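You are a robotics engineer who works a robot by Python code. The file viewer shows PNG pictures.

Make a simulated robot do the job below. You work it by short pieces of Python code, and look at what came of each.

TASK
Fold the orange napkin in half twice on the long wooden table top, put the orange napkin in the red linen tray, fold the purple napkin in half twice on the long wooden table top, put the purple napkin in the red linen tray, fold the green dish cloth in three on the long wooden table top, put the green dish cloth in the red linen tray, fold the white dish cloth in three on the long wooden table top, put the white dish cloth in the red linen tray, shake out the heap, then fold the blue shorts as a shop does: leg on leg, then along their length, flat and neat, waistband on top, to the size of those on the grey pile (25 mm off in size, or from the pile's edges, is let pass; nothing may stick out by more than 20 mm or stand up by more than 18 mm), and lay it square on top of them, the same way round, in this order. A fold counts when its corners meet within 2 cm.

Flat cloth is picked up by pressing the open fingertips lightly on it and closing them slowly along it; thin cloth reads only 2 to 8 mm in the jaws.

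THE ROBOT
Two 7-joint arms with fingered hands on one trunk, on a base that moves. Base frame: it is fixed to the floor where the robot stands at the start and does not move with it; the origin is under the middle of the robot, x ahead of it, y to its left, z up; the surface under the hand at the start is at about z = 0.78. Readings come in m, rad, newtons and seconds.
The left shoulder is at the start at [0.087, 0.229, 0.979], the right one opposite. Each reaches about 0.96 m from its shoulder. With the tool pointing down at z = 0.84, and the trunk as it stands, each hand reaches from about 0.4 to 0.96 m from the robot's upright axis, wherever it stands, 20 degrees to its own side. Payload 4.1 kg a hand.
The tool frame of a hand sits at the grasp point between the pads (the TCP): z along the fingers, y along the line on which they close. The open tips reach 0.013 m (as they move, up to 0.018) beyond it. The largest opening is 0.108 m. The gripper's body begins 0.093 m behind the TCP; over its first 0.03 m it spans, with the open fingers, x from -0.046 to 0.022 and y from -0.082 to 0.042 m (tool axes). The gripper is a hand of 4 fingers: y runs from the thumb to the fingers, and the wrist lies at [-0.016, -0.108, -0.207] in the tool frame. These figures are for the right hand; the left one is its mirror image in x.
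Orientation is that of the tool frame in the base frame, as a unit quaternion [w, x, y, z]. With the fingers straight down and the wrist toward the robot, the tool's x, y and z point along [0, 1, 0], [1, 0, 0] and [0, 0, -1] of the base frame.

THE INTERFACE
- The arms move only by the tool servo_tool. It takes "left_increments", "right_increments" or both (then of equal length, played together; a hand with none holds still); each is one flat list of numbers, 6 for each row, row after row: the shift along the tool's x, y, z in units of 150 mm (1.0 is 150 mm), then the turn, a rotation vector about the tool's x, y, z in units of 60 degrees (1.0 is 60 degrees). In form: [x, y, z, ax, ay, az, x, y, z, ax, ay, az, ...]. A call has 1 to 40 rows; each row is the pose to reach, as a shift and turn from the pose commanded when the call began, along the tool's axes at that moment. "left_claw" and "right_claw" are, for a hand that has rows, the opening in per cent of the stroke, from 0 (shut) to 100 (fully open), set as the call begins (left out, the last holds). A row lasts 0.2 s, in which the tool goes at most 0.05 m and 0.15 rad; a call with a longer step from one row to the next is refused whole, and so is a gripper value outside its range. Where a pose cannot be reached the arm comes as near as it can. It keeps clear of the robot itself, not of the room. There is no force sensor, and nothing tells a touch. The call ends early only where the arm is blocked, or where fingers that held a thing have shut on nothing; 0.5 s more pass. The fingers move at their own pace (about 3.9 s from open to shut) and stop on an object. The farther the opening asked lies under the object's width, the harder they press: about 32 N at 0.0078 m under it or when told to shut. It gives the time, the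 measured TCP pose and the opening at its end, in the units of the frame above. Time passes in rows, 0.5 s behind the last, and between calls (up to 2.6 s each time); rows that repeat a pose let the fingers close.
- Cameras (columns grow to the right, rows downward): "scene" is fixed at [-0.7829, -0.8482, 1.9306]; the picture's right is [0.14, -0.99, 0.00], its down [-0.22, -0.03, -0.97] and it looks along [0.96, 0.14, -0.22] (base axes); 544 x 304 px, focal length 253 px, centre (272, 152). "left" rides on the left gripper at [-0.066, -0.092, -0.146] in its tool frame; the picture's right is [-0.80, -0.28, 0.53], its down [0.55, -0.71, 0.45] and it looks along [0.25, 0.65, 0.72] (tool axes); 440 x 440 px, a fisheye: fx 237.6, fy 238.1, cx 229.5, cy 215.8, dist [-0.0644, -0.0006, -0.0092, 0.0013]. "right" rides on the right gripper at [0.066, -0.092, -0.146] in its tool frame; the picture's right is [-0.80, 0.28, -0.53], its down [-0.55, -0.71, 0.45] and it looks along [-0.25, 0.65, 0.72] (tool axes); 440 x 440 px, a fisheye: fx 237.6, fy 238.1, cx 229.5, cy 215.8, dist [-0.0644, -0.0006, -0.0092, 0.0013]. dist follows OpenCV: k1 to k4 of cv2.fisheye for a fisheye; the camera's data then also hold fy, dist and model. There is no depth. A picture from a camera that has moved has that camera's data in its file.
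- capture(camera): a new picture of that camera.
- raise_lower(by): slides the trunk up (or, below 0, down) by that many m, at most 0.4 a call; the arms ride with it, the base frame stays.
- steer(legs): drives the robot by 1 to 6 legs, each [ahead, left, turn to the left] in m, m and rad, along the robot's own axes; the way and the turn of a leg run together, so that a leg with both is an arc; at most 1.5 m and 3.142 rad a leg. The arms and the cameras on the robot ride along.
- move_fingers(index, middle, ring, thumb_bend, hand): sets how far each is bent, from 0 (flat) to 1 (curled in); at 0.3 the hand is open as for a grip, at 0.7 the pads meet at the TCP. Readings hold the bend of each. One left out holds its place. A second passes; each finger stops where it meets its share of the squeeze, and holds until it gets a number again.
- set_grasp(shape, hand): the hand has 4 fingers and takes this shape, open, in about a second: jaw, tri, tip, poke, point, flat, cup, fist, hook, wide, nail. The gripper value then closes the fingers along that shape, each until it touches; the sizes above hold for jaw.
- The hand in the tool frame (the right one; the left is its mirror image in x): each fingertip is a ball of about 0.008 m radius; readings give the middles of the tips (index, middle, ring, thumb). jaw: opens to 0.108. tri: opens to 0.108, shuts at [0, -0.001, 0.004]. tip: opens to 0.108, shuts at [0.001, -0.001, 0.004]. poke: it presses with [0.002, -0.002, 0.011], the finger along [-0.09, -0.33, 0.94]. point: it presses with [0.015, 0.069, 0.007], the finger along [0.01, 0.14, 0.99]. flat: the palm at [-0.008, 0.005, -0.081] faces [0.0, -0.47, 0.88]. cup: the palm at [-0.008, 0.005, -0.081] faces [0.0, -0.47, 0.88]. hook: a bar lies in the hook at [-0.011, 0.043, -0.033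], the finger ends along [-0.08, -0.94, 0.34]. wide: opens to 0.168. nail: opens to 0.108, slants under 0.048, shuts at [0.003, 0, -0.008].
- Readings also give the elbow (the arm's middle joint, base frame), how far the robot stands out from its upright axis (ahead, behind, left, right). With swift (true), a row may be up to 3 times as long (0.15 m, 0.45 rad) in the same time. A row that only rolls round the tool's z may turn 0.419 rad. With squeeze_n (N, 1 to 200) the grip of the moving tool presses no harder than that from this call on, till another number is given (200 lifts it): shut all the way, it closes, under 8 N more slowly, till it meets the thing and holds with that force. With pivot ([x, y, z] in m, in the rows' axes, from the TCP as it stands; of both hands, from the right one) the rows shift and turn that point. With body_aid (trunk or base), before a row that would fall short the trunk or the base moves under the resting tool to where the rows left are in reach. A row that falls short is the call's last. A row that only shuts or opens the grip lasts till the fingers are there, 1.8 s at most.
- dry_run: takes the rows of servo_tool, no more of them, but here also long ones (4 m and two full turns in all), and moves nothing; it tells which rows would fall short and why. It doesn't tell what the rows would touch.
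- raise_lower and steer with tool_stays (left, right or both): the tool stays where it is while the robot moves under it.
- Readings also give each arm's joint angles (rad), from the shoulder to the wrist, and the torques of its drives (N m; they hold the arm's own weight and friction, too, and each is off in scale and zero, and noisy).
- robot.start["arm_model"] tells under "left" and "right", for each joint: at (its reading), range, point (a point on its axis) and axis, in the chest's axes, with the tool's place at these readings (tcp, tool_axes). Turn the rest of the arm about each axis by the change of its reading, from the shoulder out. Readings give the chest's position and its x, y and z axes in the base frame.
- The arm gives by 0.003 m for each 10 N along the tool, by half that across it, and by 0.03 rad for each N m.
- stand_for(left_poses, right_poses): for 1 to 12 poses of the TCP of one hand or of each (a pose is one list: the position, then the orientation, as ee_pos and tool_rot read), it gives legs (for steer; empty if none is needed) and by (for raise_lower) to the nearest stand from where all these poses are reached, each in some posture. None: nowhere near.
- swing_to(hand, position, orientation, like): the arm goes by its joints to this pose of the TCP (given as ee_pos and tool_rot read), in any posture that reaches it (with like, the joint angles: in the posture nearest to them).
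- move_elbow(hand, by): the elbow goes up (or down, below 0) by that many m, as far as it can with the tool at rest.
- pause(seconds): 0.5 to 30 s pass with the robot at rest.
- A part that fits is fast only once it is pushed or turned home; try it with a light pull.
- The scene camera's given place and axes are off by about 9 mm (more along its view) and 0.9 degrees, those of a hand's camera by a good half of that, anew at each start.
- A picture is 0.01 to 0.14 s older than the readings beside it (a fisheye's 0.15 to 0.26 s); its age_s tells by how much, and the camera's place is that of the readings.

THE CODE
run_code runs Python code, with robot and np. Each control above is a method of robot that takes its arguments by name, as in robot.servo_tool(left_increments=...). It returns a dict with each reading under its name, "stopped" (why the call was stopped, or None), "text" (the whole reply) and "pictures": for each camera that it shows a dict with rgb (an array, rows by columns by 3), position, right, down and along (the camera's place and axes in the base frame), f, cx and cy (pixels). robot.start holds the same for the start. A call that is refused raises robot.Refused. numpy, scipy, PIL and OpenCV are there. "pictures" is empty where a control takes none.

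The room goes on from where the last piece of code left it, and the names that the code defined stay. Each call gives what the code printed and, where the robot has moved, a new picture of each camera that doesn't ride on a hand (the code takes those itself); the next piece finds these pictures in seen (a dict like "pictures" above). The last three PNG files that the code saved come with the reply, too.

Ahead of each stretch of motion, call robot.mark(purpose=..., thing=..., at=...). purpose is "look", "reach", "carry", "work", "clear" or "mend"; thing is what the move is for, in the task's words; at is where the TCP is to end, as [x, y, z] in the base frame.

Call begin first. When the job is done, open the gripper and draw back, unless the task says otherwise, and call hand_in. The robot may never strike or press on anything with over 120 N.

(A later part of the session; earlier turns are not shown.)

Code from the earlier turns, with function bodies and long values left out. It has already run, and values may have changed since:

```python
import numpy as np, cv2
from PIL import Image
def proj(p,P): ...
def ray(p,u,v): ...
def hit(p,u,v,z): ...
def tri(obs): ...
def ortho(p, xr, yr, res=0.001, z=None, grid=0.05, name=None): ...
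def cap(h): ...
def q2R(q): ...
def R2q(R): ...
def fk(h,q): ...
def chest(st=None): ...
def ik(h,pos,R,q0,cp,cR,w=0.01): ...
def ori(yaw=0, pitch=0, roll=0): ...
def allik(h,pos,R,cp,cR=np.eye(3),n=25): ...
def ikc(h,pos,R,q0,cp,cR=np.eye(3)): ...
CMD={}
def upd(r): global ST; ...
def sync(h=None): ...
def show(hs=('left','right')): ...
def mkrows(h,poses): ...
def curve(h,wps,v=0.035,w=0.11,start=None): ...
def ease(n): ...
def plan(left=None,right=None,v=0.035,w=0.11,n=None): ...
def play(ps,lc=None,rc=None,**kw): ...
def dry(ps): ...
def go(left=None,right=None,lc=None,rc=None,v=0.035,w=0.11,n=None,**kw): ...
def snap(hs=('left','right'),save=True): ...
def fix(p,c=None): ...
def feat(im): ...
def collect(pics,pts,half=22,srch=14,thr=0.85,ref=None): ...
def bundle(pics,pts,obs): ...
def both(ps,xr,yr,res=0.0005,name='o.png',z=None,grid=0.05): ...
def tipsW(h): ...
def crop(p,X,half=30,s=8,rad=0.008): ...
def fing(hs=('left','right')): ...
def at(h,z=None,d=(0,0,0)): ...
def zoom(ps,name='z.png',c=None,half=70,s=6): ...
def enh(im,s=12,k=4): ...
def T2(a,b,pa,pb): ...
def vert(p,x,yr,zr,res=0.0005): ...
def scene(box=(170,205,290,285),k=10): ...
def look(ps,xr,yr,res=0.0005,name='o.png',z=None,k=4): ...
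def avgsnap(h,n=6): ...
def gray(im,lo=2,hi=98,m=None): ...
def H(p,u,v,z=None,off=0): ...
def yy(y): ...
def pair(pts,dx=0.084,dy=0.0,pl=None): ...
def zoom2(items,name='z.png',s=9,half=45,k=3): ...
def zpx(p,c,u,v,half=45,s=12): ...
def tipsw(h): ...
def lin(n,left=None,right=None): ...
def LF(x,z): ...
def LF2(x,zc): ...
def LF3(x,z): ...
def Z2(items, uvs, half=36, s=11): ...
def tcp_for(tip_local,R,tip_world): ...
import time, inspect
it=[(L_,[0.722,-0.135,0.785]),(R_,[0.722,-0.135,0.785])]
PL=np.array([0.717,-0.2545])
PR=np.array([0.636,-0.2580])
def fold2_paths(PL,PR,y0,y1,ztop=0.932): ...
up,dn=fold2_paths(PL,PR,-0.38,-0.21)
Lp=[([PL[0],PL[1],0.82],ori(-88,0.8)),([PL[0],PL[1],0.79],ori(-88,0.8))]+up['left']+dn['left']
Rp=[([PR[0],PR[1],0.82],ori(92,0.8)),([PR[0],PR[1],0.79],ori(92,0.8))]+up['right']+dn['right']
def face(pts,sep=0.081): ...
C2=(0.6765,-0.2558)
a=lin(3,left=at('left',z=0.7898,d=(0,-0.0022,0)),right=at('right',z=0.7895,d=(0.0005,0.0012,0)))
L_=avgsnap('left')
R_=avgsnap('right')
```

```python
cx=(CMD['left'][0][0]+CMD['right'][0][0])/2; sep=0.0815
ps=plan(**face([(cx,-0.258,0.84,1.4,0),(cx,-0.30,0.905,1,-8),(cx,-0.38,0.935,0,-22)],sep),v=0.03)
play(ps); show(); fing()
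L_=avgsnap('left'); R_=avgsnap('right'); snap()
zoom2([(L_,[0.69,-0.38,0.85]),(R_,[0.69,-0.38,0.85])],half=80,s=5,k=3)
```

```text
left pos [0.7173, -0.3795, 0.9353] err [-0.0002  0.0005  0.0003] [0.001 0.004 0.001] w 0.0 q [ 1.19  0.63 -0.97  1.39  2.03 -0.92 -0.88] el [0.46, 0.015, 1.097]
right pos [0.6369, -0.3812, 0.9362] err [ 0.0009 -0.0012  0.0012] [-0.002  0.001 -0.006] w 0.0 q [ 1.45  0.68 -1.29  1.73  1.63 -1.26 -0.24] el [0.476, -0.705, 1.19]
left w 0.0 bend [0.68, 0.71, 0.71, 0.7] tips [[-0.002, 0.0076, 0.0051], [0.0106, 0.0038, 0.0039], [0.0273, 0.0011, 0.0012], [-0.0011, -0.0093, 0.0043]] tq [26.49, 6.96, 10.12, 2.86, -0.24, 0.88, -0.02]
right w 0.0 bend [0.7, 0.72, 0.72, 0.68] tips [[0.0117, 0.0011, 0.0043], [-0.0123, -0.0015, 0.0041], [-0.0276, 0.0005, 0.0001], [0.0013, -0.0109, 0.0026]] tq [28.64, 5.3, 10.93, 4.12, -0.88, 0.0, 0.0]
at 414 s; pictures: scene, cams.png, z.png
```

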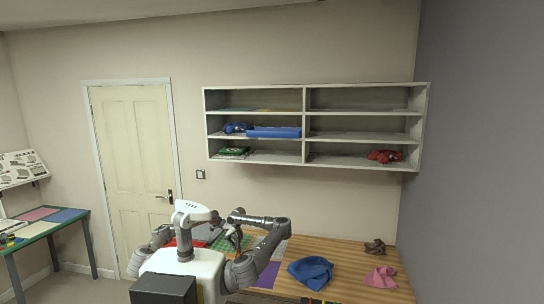

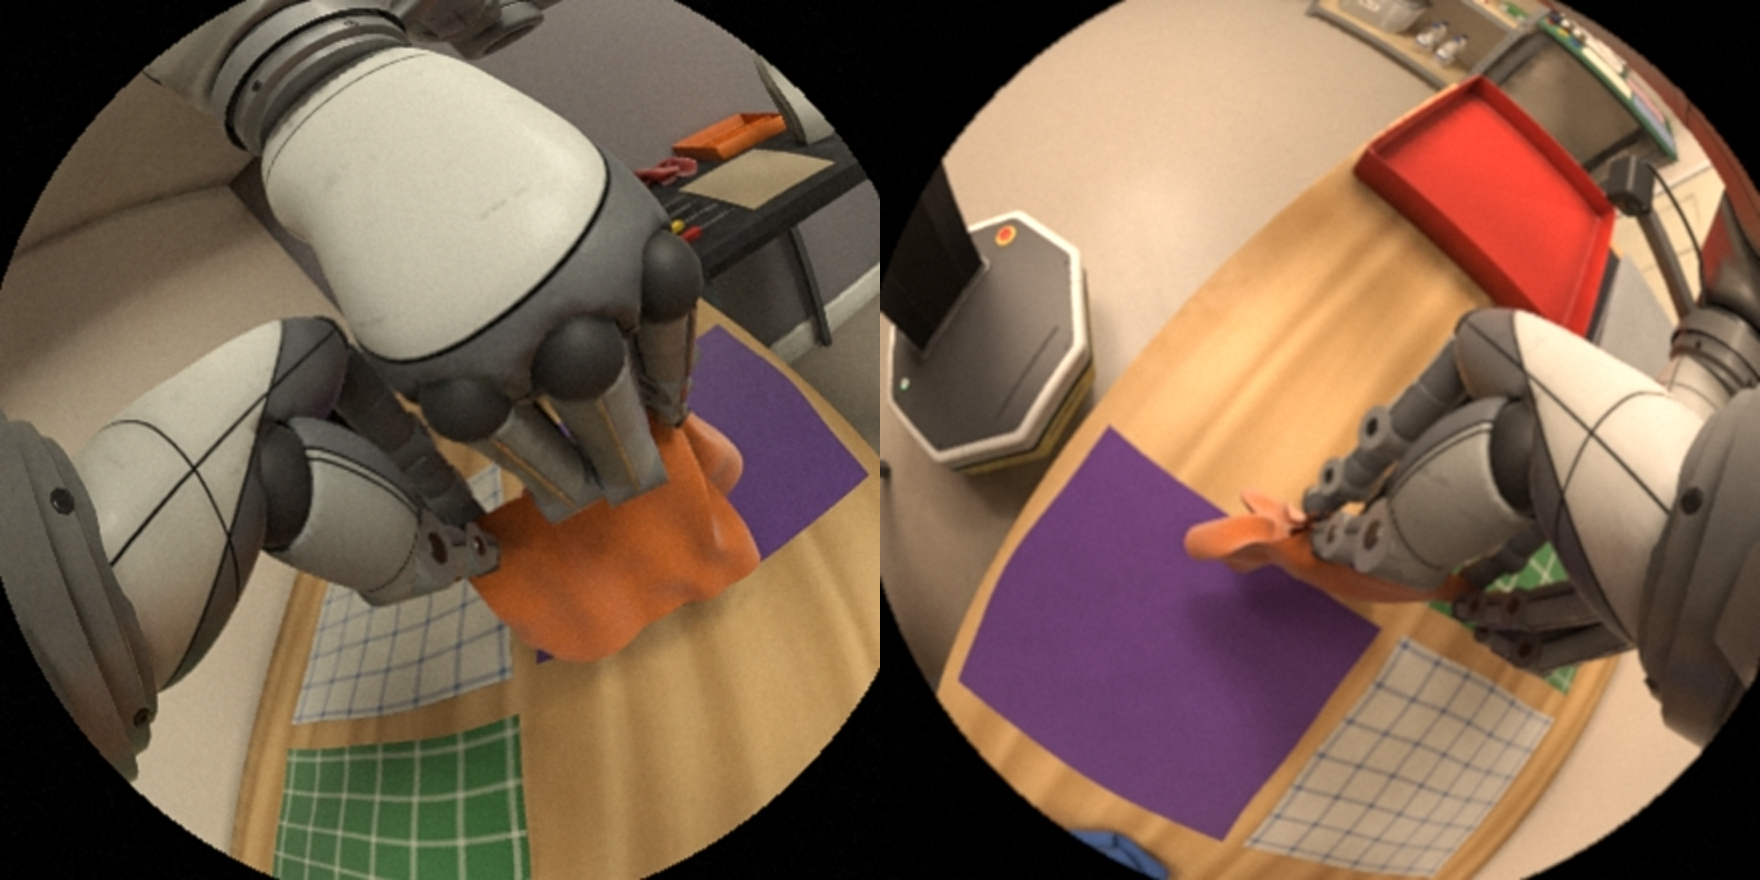

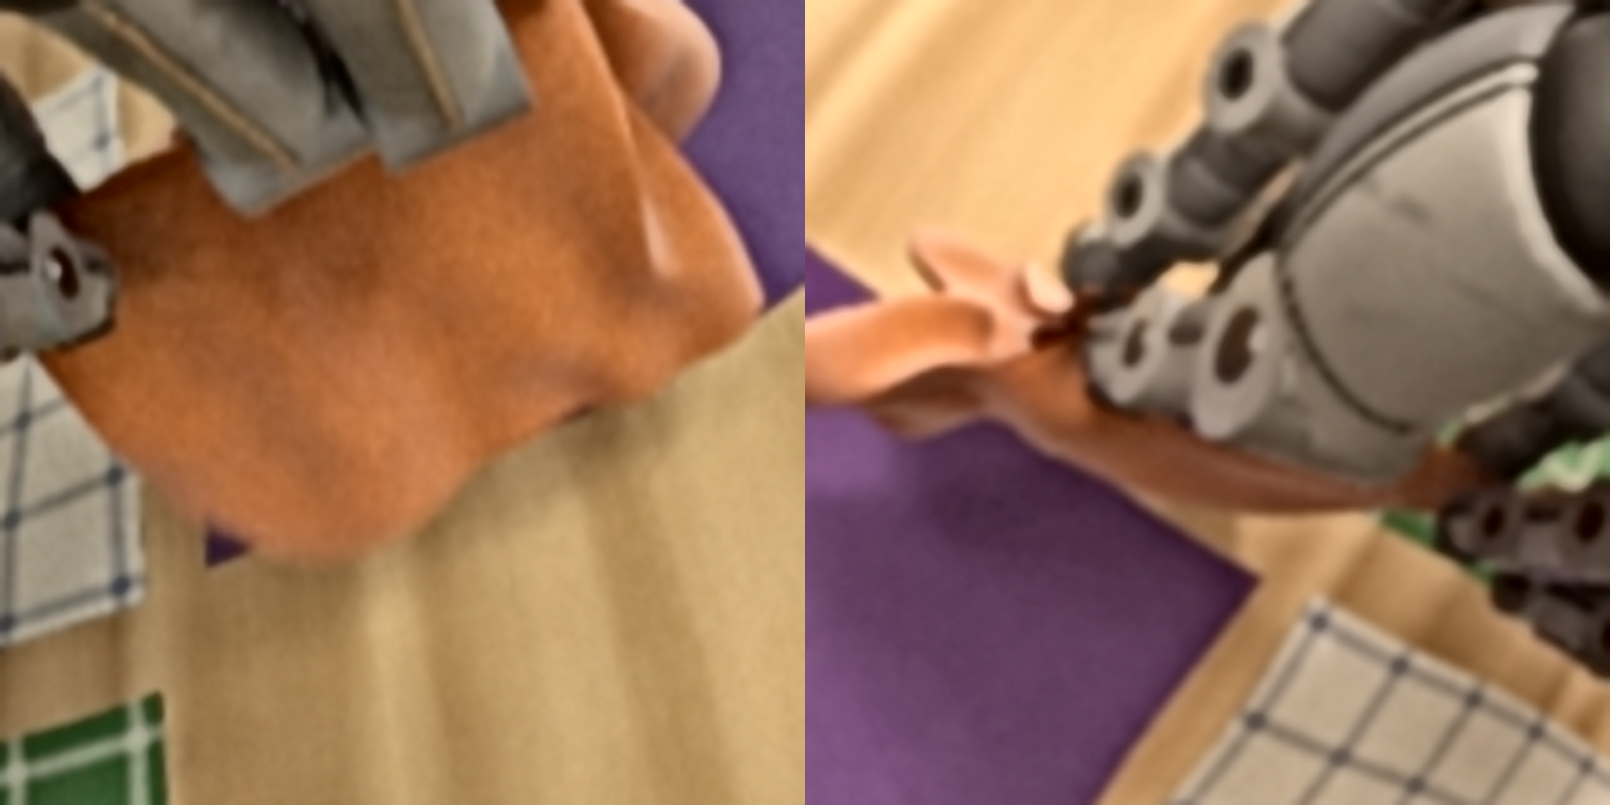

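```python
T2(L_,R_,(742,462),(1187,543))
T2(L_,R_,(760,563),(1243,495))
zoom2([(L_,[0.62,-0.38,0.87]),(R_,[0.62,-0.38,0.87])],half=50,s=8,k=3)
sc=avgsnap('left')
r=[robot.capture(camera='scene')['pictures']['scene'] for i in range(6)]
im=np.mean([q['rgb'].astype(np.float32) for q in r],0).astype(np.uint8)
Image.fromarray(cv2.resize(im[205:295,185:305],None,fx=9,fy=9,interpolation=cv2.INTER_CUBIC)).save('s.png')
```

```text
[ 0.595 -0.423  0.835] 0.0022
[ 0.615 -0.377  0.804] 0.0013
at 414 s; pictures: z.png, s.png
```

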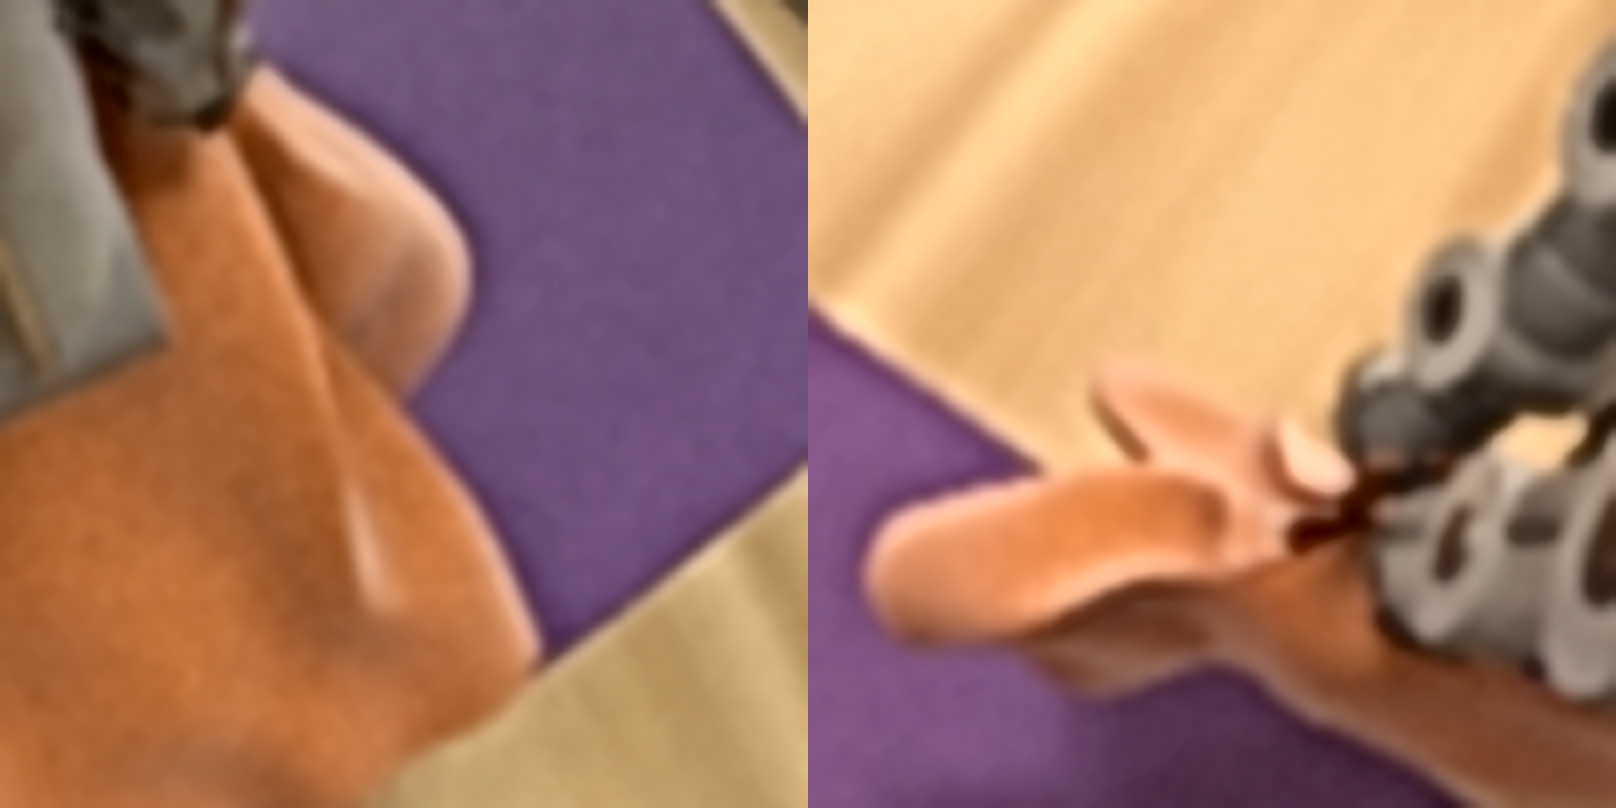

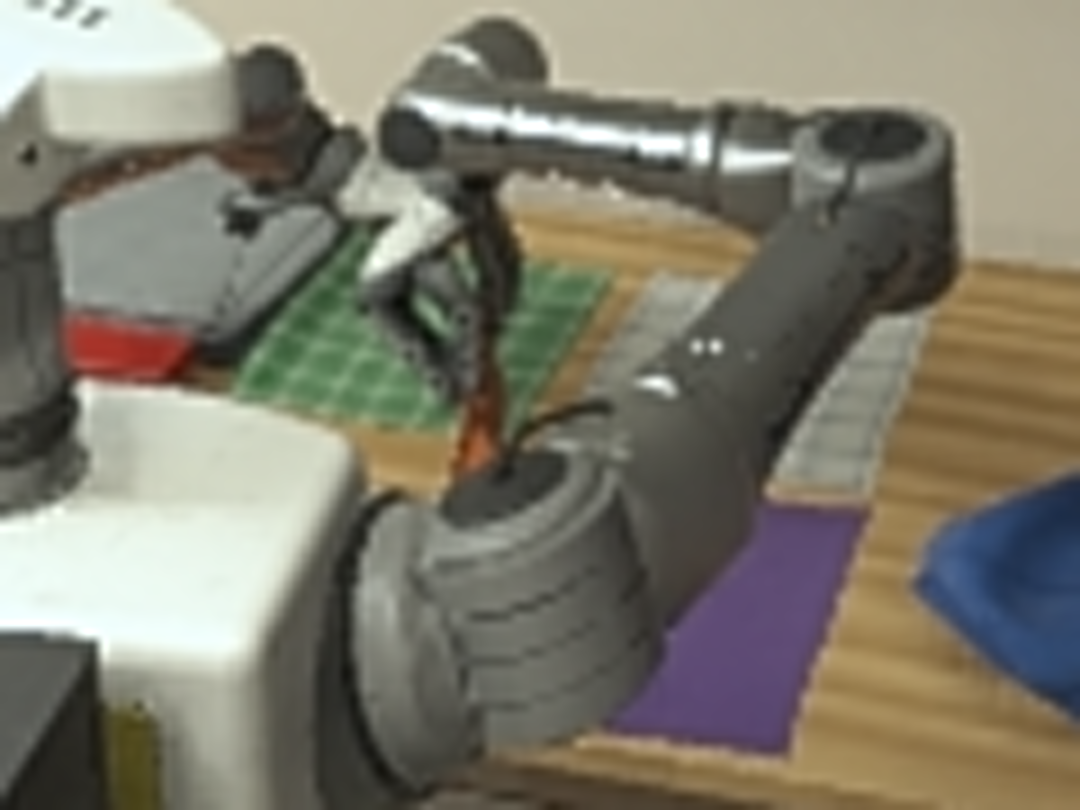

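```python
ps=plan(**face([(cx,-0.365,0.915,0,-24),(cx,-0.31,0.888,0,-25),(cx,-0.255,0.848,0,-25),(cx,-0.207,0.806,0,-25)],sep),v=0.022)
play(ps); show(); fing()
L_=avgsnap('left'); R_=avgsnap('right'); snap()
look([L_,R_],(0.58,0.80),(-0.42,-0.10),res=0.0004,z=0.785)
```

```text
left pos [0.7169, -0.2054, 0.8068] err [-0.0006  0.0016  0.0008] [ 0.003  0.004 -0.001] w 0.0 q [ 0.92  0.71 -0.79  1.13  2.15 -1.16 -1.36] el [0.406, 0.07, 1.026]
right pos [0.6364, -0.207, 0.806] err [0.0004 0.     0.    ] [-0.007  0.004 -0.001] w 0.0 q [ 1.42  0.14 -1.42  1.21  1.49 -1.17 -0.24] el [0.48, -0.513, 1.112]
left w 0.0 bend [0.68, 0.71, 0.71, 0.7] tips [[-0.002, 0.0076, 0.0051], [0.0106, 0.0038, 0.0039], [0.0273, 0.0011, 0.0012], [-0.0011, -0.0093, 0.0043]] tq [26.36, 9.43, 8.2, 5.22, 0.44, 0.59, 0.03]
right w 0.0 bend [0.7, 0.72, 0.72, 0.68] tips [[0.0117, 0.0011, 0.0043], [-0.0123, -0.0015, 0.0041], [-0.0276, 0.0005, 0.0001], [0.0013, -0.0109, 0.0026]] tq [27.72, 4.1, 9.45, 5.49, -1.03, 0.1, 0.05]
at 417 s; pictures: scene, cams.png, o.png
```

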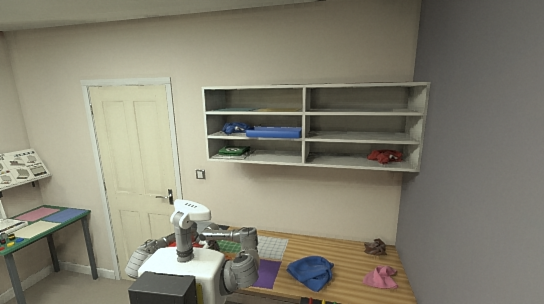

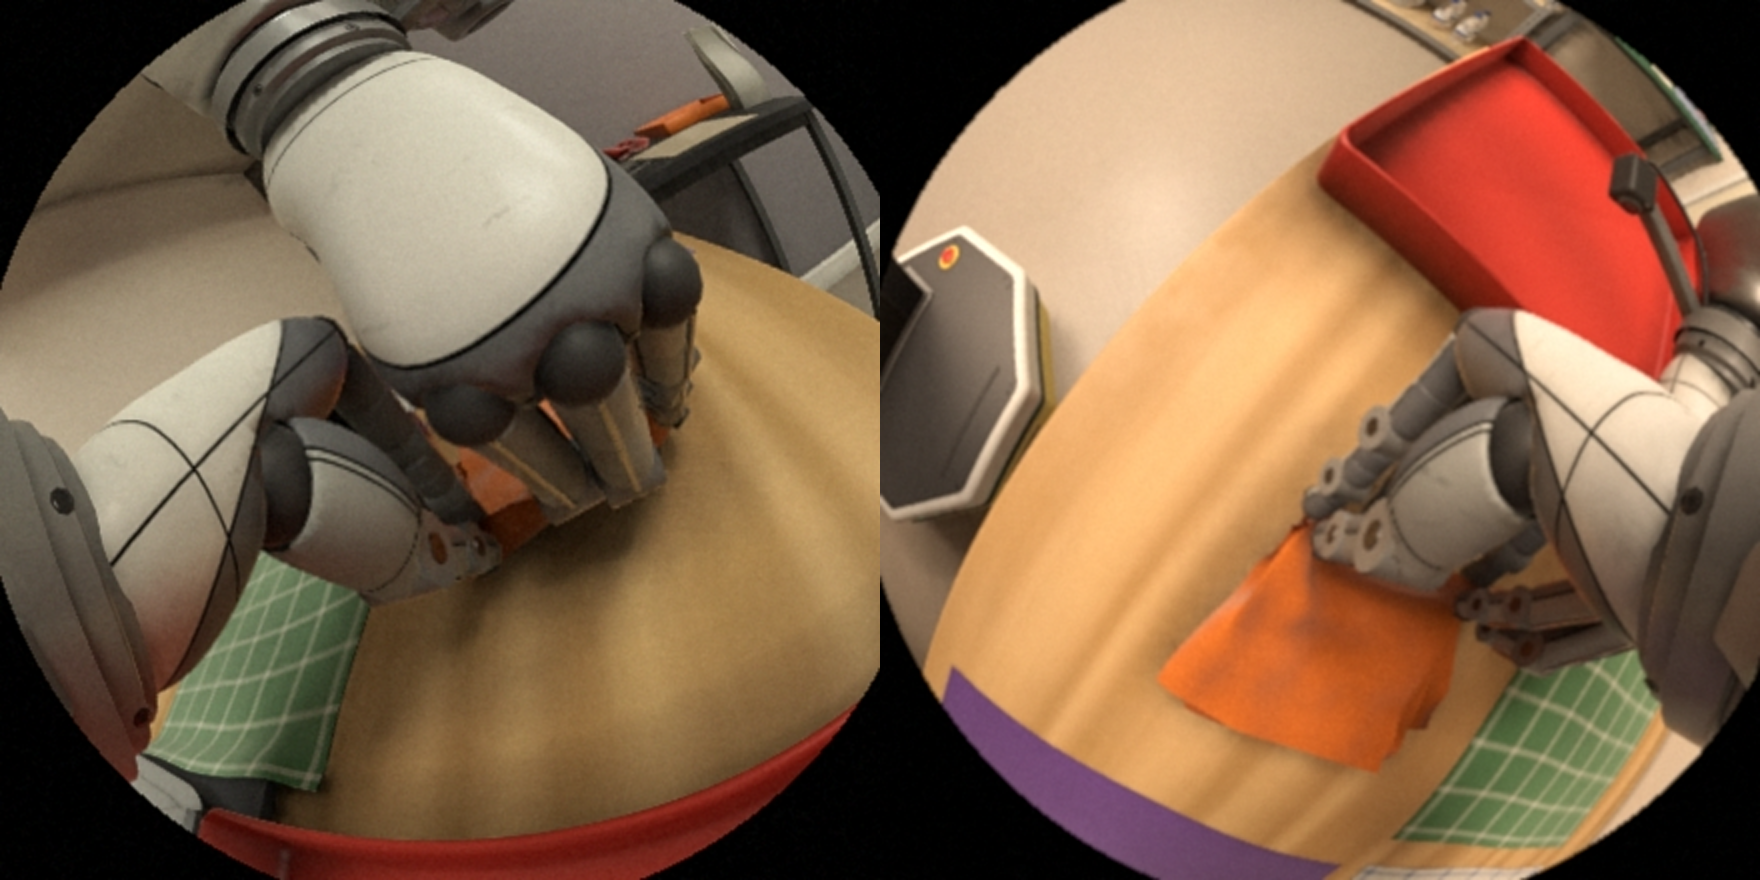

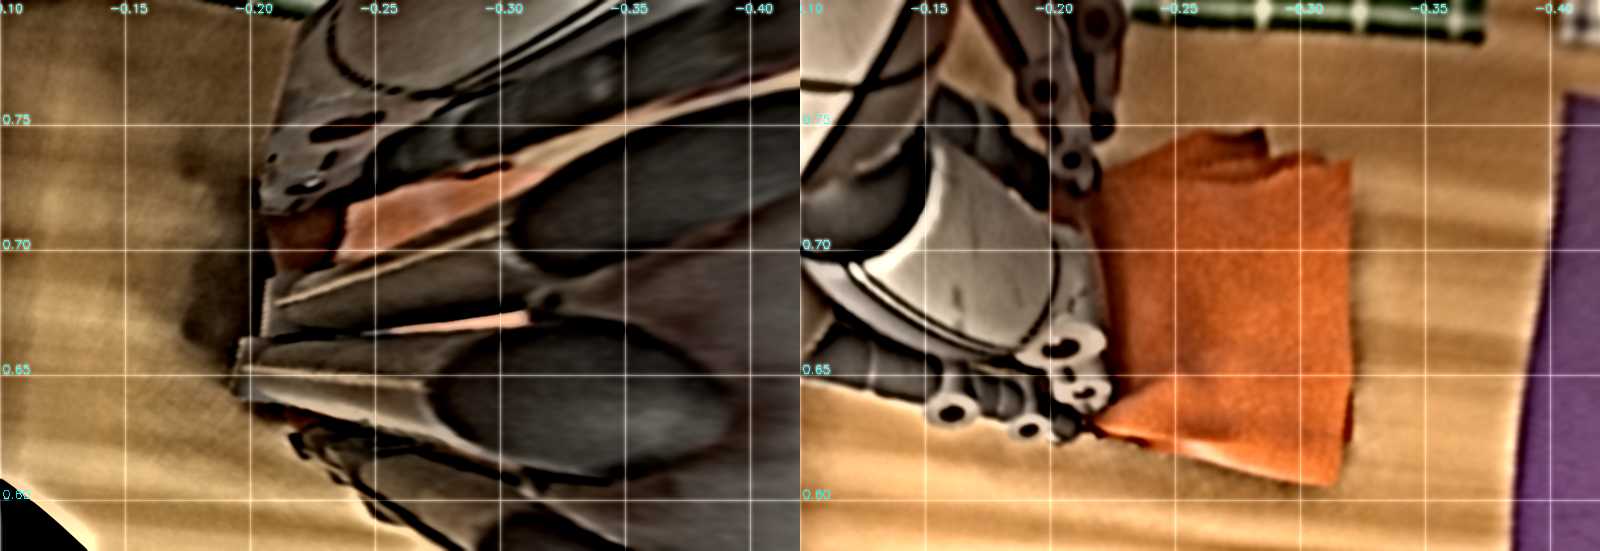

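```python
R_=avgsnap('right',10)
zoom2([(R_,[0.73,-0.295,0.785]),(R_,[0.64,-0.30,0.785])],half=36,s=11,k=4)
look([R_],(0.68,0.78),(-0.34,-0.22),res=0.00012,z=0.785)
```

```text
at 417 s; pictures: z.png, o.png
```

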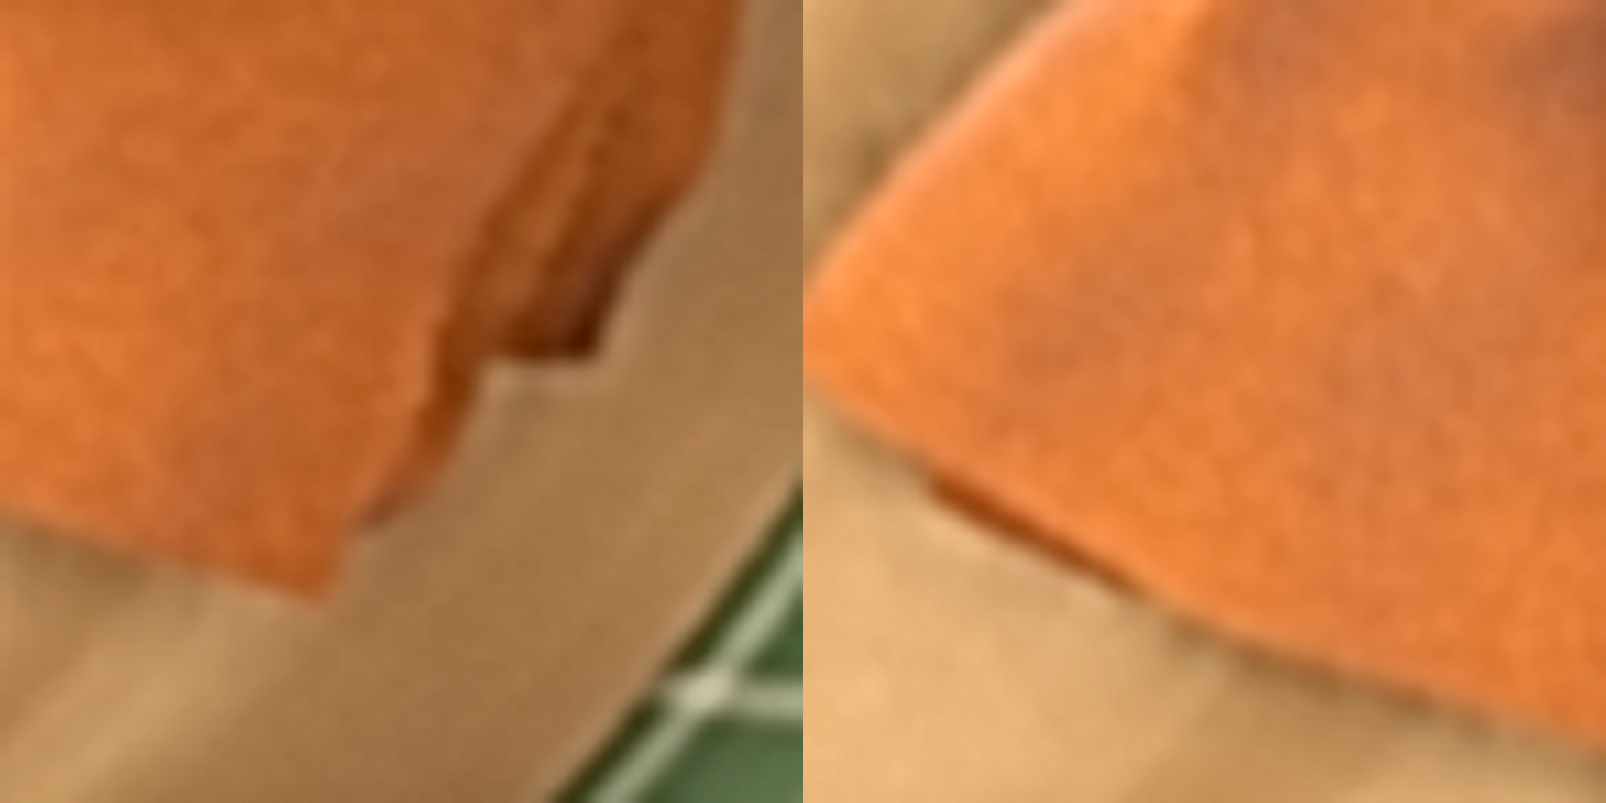

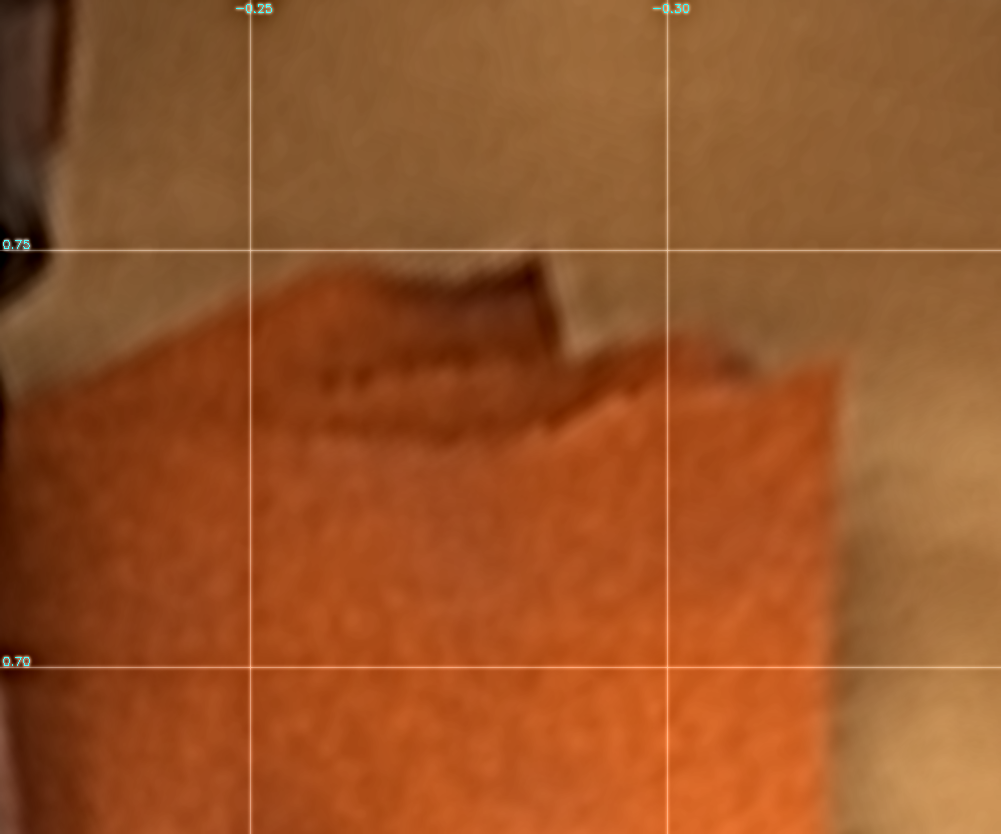

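```python
ps1=plan(**face([(cx,-0.20,0.865,0,-14),(cx,-0.165,0.932,0,8)],sep),v=0.03)
robot.mark(purpose='mend',thing='orange napkin',at=[0.636,-0.365,0.806])
full=face([(cx,-0.20,0.865,0,-14),(cx,-0.165,0.932,0,8),(cx,-0.19,0.912,0,18),(cx,-0.255,0.893,0,25),(cx,-0.315,0.852,0,25),(cx,-0.365,0.806,0,25)],sep)
d=dry(full)
if 'every row is in reach' in d['text']:
    play(ps1); show()
    L_=avgsnap('left'); R_=avgsnap('right'); snap()
    zoom2([(L_,[0.69,-0.17,0.84]),(R_,[0.69,-0.17,0.84])],half=80,s=5,k=3)
```

```text
every row is in reach
left fingertips at the last pose, as now bent (base frame): [[0.716, -0.369, 0.799], [0.729, -0.366, 0.801], [0.746, -0.365, 0.805], [0.717, -0.355, 0.806]]
right fingertips at the last pose, as now bent (base frame): [[0.625, -0.363, 0.803], [0.648, -0.365, 0.803], [0.664, -0.366, 0.807], [0.635, -0.374, 0.799]]
left pos [0.7169, -0.1635, 0.933] err [-0.0006  0.0015  0.001 ] [0.    0.003 0.008] w 0.0 q [ 1.28  0.9  -1.1   1.47  1.87 -1.25 -0.81] el [0.432, 0.0919, 1.164]
right pos [0.6367, -0.1652, 0.9323] err [ 0.0007 -0.0002  0.0003] [-0.005  0.002  0.002] w 0.0 q [ 1.33  0.37 -1.14  1.52  1.55 -0.89 -0.27] el [0.486, -0.608, 1.113]
at 420 s; pictures: scene, cams.png, z.png
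```

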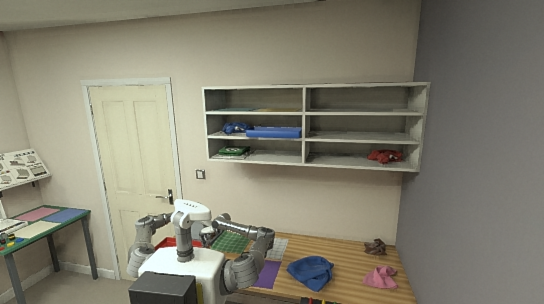

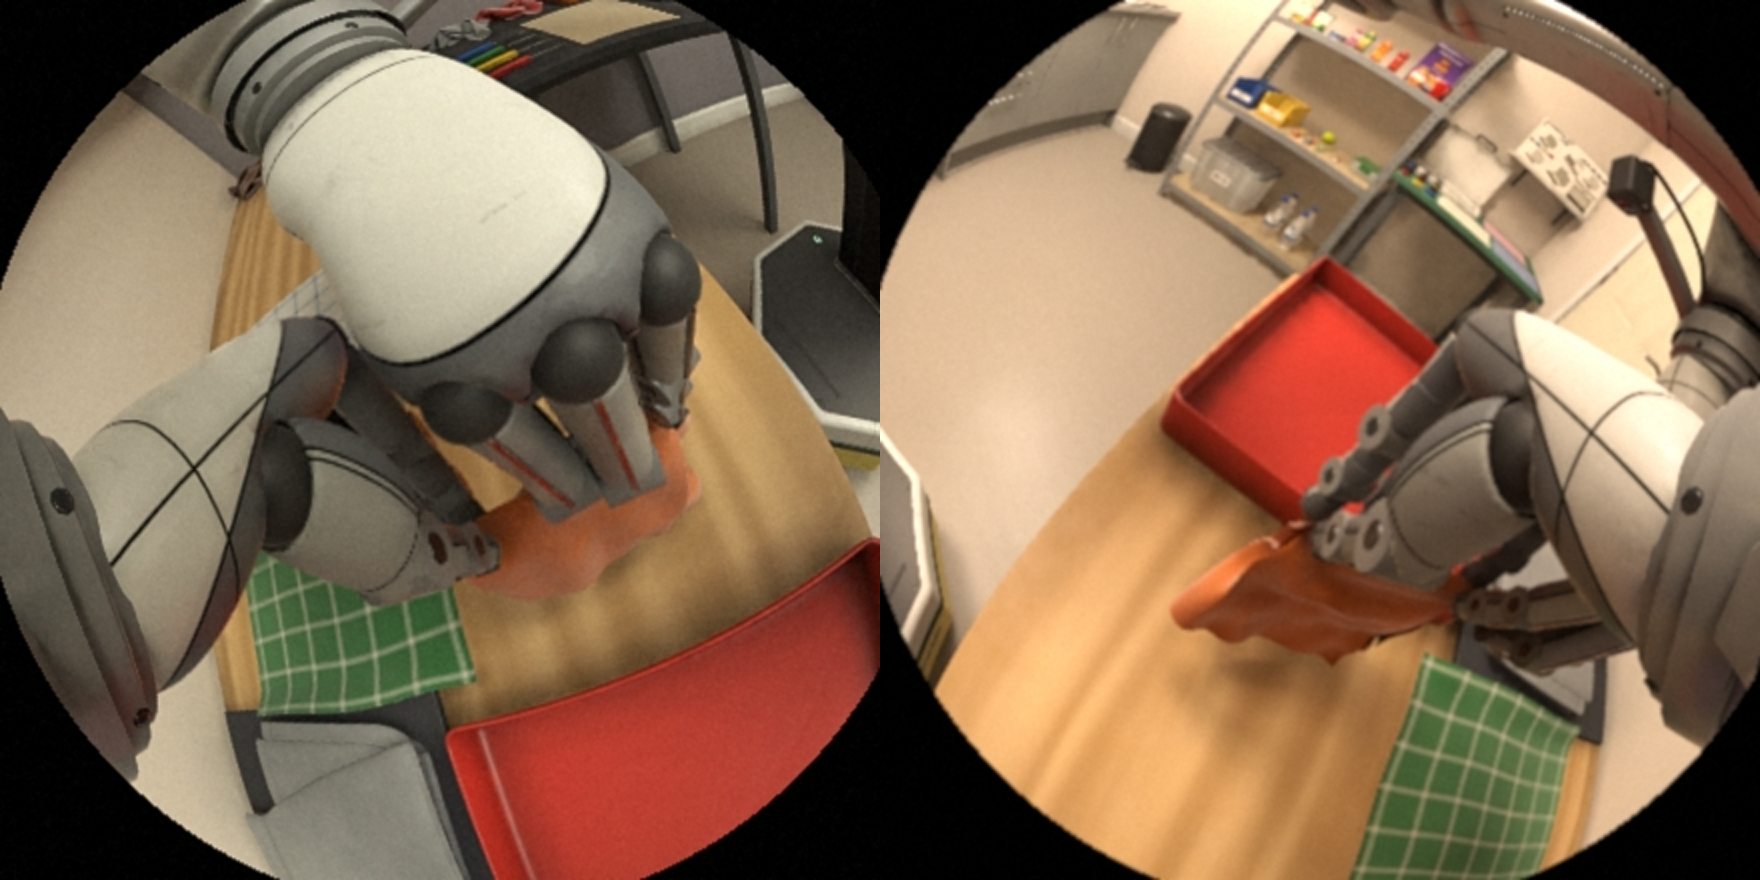

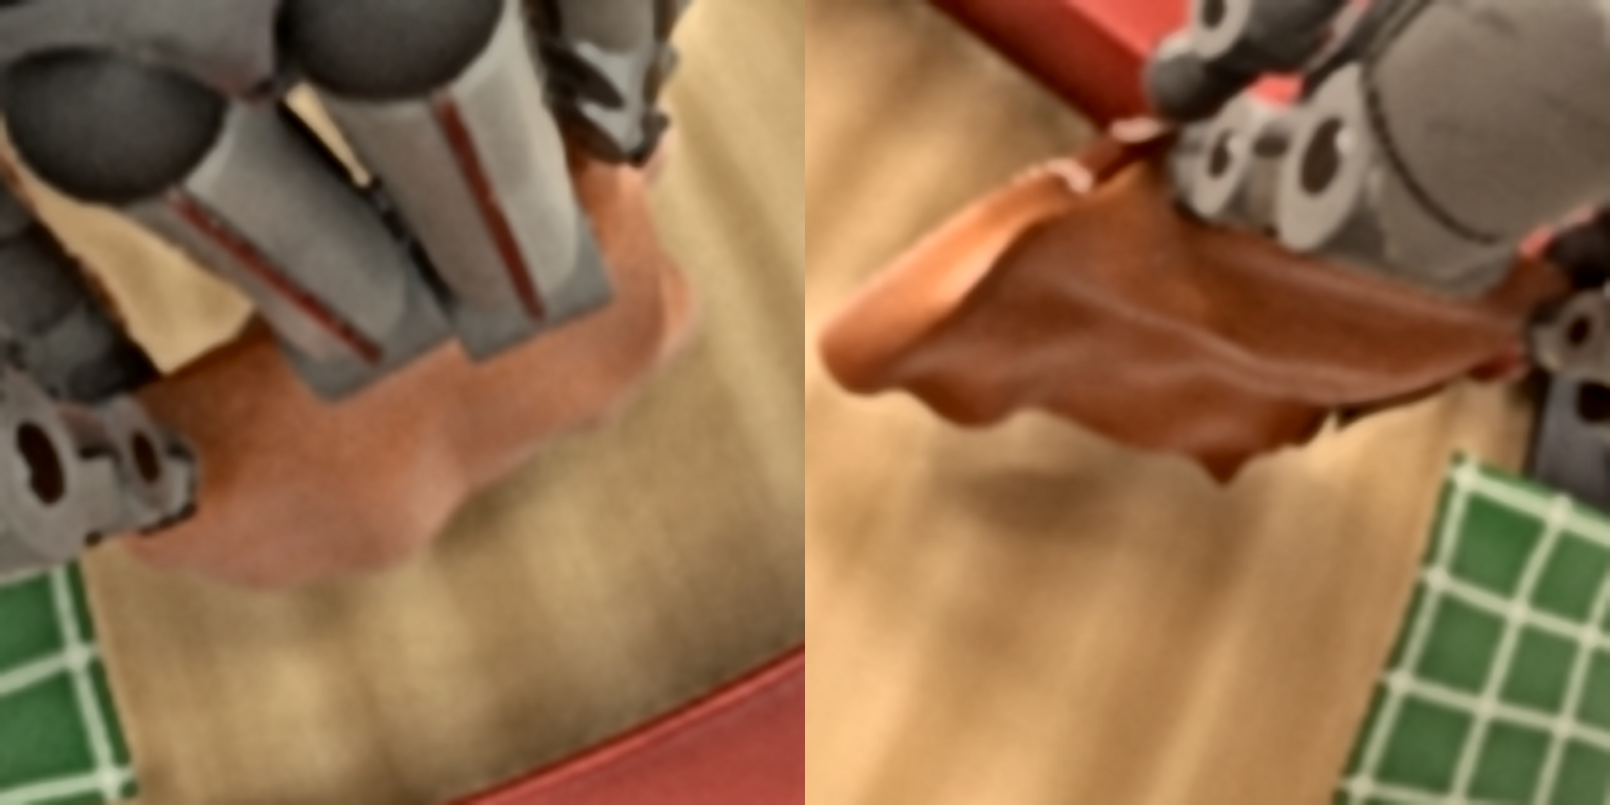

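```python
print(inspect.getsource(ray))
def onsphere(p,u,v,c,rad,off=0):
    o,dv=ray(fix(p),(u-off)/2-.25,v/2-.25); o=np.array(o); dv=np.array(dv)/np.linalg.norm(dv)
    b=np.dot(dv,o-c); disc=b*b-(np.dot(o-c,o-c)-rad*rad)
    return [np.round(o+dv*(-b+s*np.sqrt(max(disc,0))),3) for s in (-1,1)],disc
print(onsphere(R_,1333,663,np.array([0.717,-0.165,0.93]),0.118,880))
print(onsphere(R_,1172,612,np.array([0.63,-0.165,0.93]),0.118,880))
print(onsphere(R_,1230,640,np.array([0.636,-0.165,0.93]),0.12,880))
T2(L_,R_,(700,490),(1172,612))
```

```text
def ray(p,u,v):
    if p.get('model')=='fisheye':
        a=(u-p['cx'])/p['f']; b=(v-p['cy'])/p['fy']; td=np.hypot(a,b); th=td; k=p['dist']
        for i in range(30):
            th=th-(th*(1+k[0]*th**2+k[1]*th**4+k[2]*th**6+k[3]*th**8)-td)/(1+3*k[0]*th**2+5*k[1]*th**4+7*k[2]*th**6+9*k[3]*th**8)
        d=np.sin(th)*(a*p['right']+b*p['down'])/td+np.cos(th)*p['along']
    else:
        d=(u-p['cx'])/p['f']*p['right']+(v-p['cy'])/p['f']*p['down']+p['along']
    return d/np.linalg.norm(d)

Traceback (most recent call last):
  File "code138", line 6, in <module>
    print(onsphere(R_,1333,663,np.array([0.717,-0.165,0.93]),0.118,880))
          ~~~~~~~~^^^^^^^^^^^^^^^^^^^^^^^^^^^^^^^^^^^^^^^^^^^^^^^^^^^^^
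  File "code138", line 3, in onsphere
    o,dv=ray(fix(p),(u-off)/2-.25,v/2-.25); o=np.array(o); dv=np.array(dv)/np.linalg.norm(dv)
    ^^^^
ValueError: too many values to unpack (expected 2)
at 420 s; pictures: none, as the robot has not moved
```

```python
def onsphere(p,u,v,c,rad,off=0):
    q=fix(p); dv=ray(q,(u-off)/2-.25,v/2-.25); o=np.array(q['position'])
    b=np.dot(dv,o-c); disc=b*b-(np.dot(o-c,o-c)-rad*rad)
    return [np.round(o+dv*(-b+s*np.sqrt(max(disc,0))),3) for s in (-1,1)],disc
print(onsphere(R_,1333,663,np.array([0.717,-0.165,0.93]),0.118,880))
print(onsphere(R_,1172,612,np.array([0.63,-0.165,0.93]),0.118,880))
print(onsphere(R_,1230,640,np.array([0.636,-0.165,0.93]),0.12,880))
T2(L_,R_,(700,490),(1172,612))
```

```text
([array([ 0.631, -0.239,  0.962]), array([ 0.715, -0.174,  0.812])], np.float64(0.00839833096090957))
([array([ 0.583, -0.256,  0.988]), array([ 0.607, -0.194,  0.818])], np.float64(0.008328781366913326))
([array([ 0.593, -0.258,  0.993]), array([ 0.645, -0.191,  0.813])], np.float64(0.009897753848868113))
[ 0.616 -0.169  0.75 ] 0.0013
at 420 s; pictures: none, as the robot has not moved
```

```python
ps=plan(**face([(cx,-0.172,0.903,0,14),(cx,-0.22,0.891,0,22),(cx,-0.275,0.873,0,25),(cx,-0.325,0.838,0,25),(cx,-0.37,0.805,0,25)],sep),v=0.022)
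play(ps); show()
L_=avgsnap('left',8); R_=avgsnap('right'); snap()
look([L_,R_],(0.58,0.80),(-0.42,-0.18),res=0.0003,z=0.785)
zoom2([(L_,[0.73,-0.275,0.785]),(L_,[0.64,-0.275,0.785])],half=36,s=11,k=4)
```

```text
left pos [0.7173, -0.37, 0.8056] err [-0.0002  0.      0.0006] [0.003 0.003 0.005] w 0.0 q [ 1.37  0.31 -1.37  1.11  1.56 -1.2  -0.54] el [0.487, -0.121, 1.111]
right pos [0.6364, -0.3719, 0.8056] err [ 0.0004 -0.0019  0.0006] [-0.003  0.001 -0.004] w 0.0 q [ 0.82  0.69 -0.88  1.61  1.89 -0.83 -0.98] el [0.385, -0.776, 0.992]
at 423 s; pictures: scene, cams.png, o.png, z.png
```

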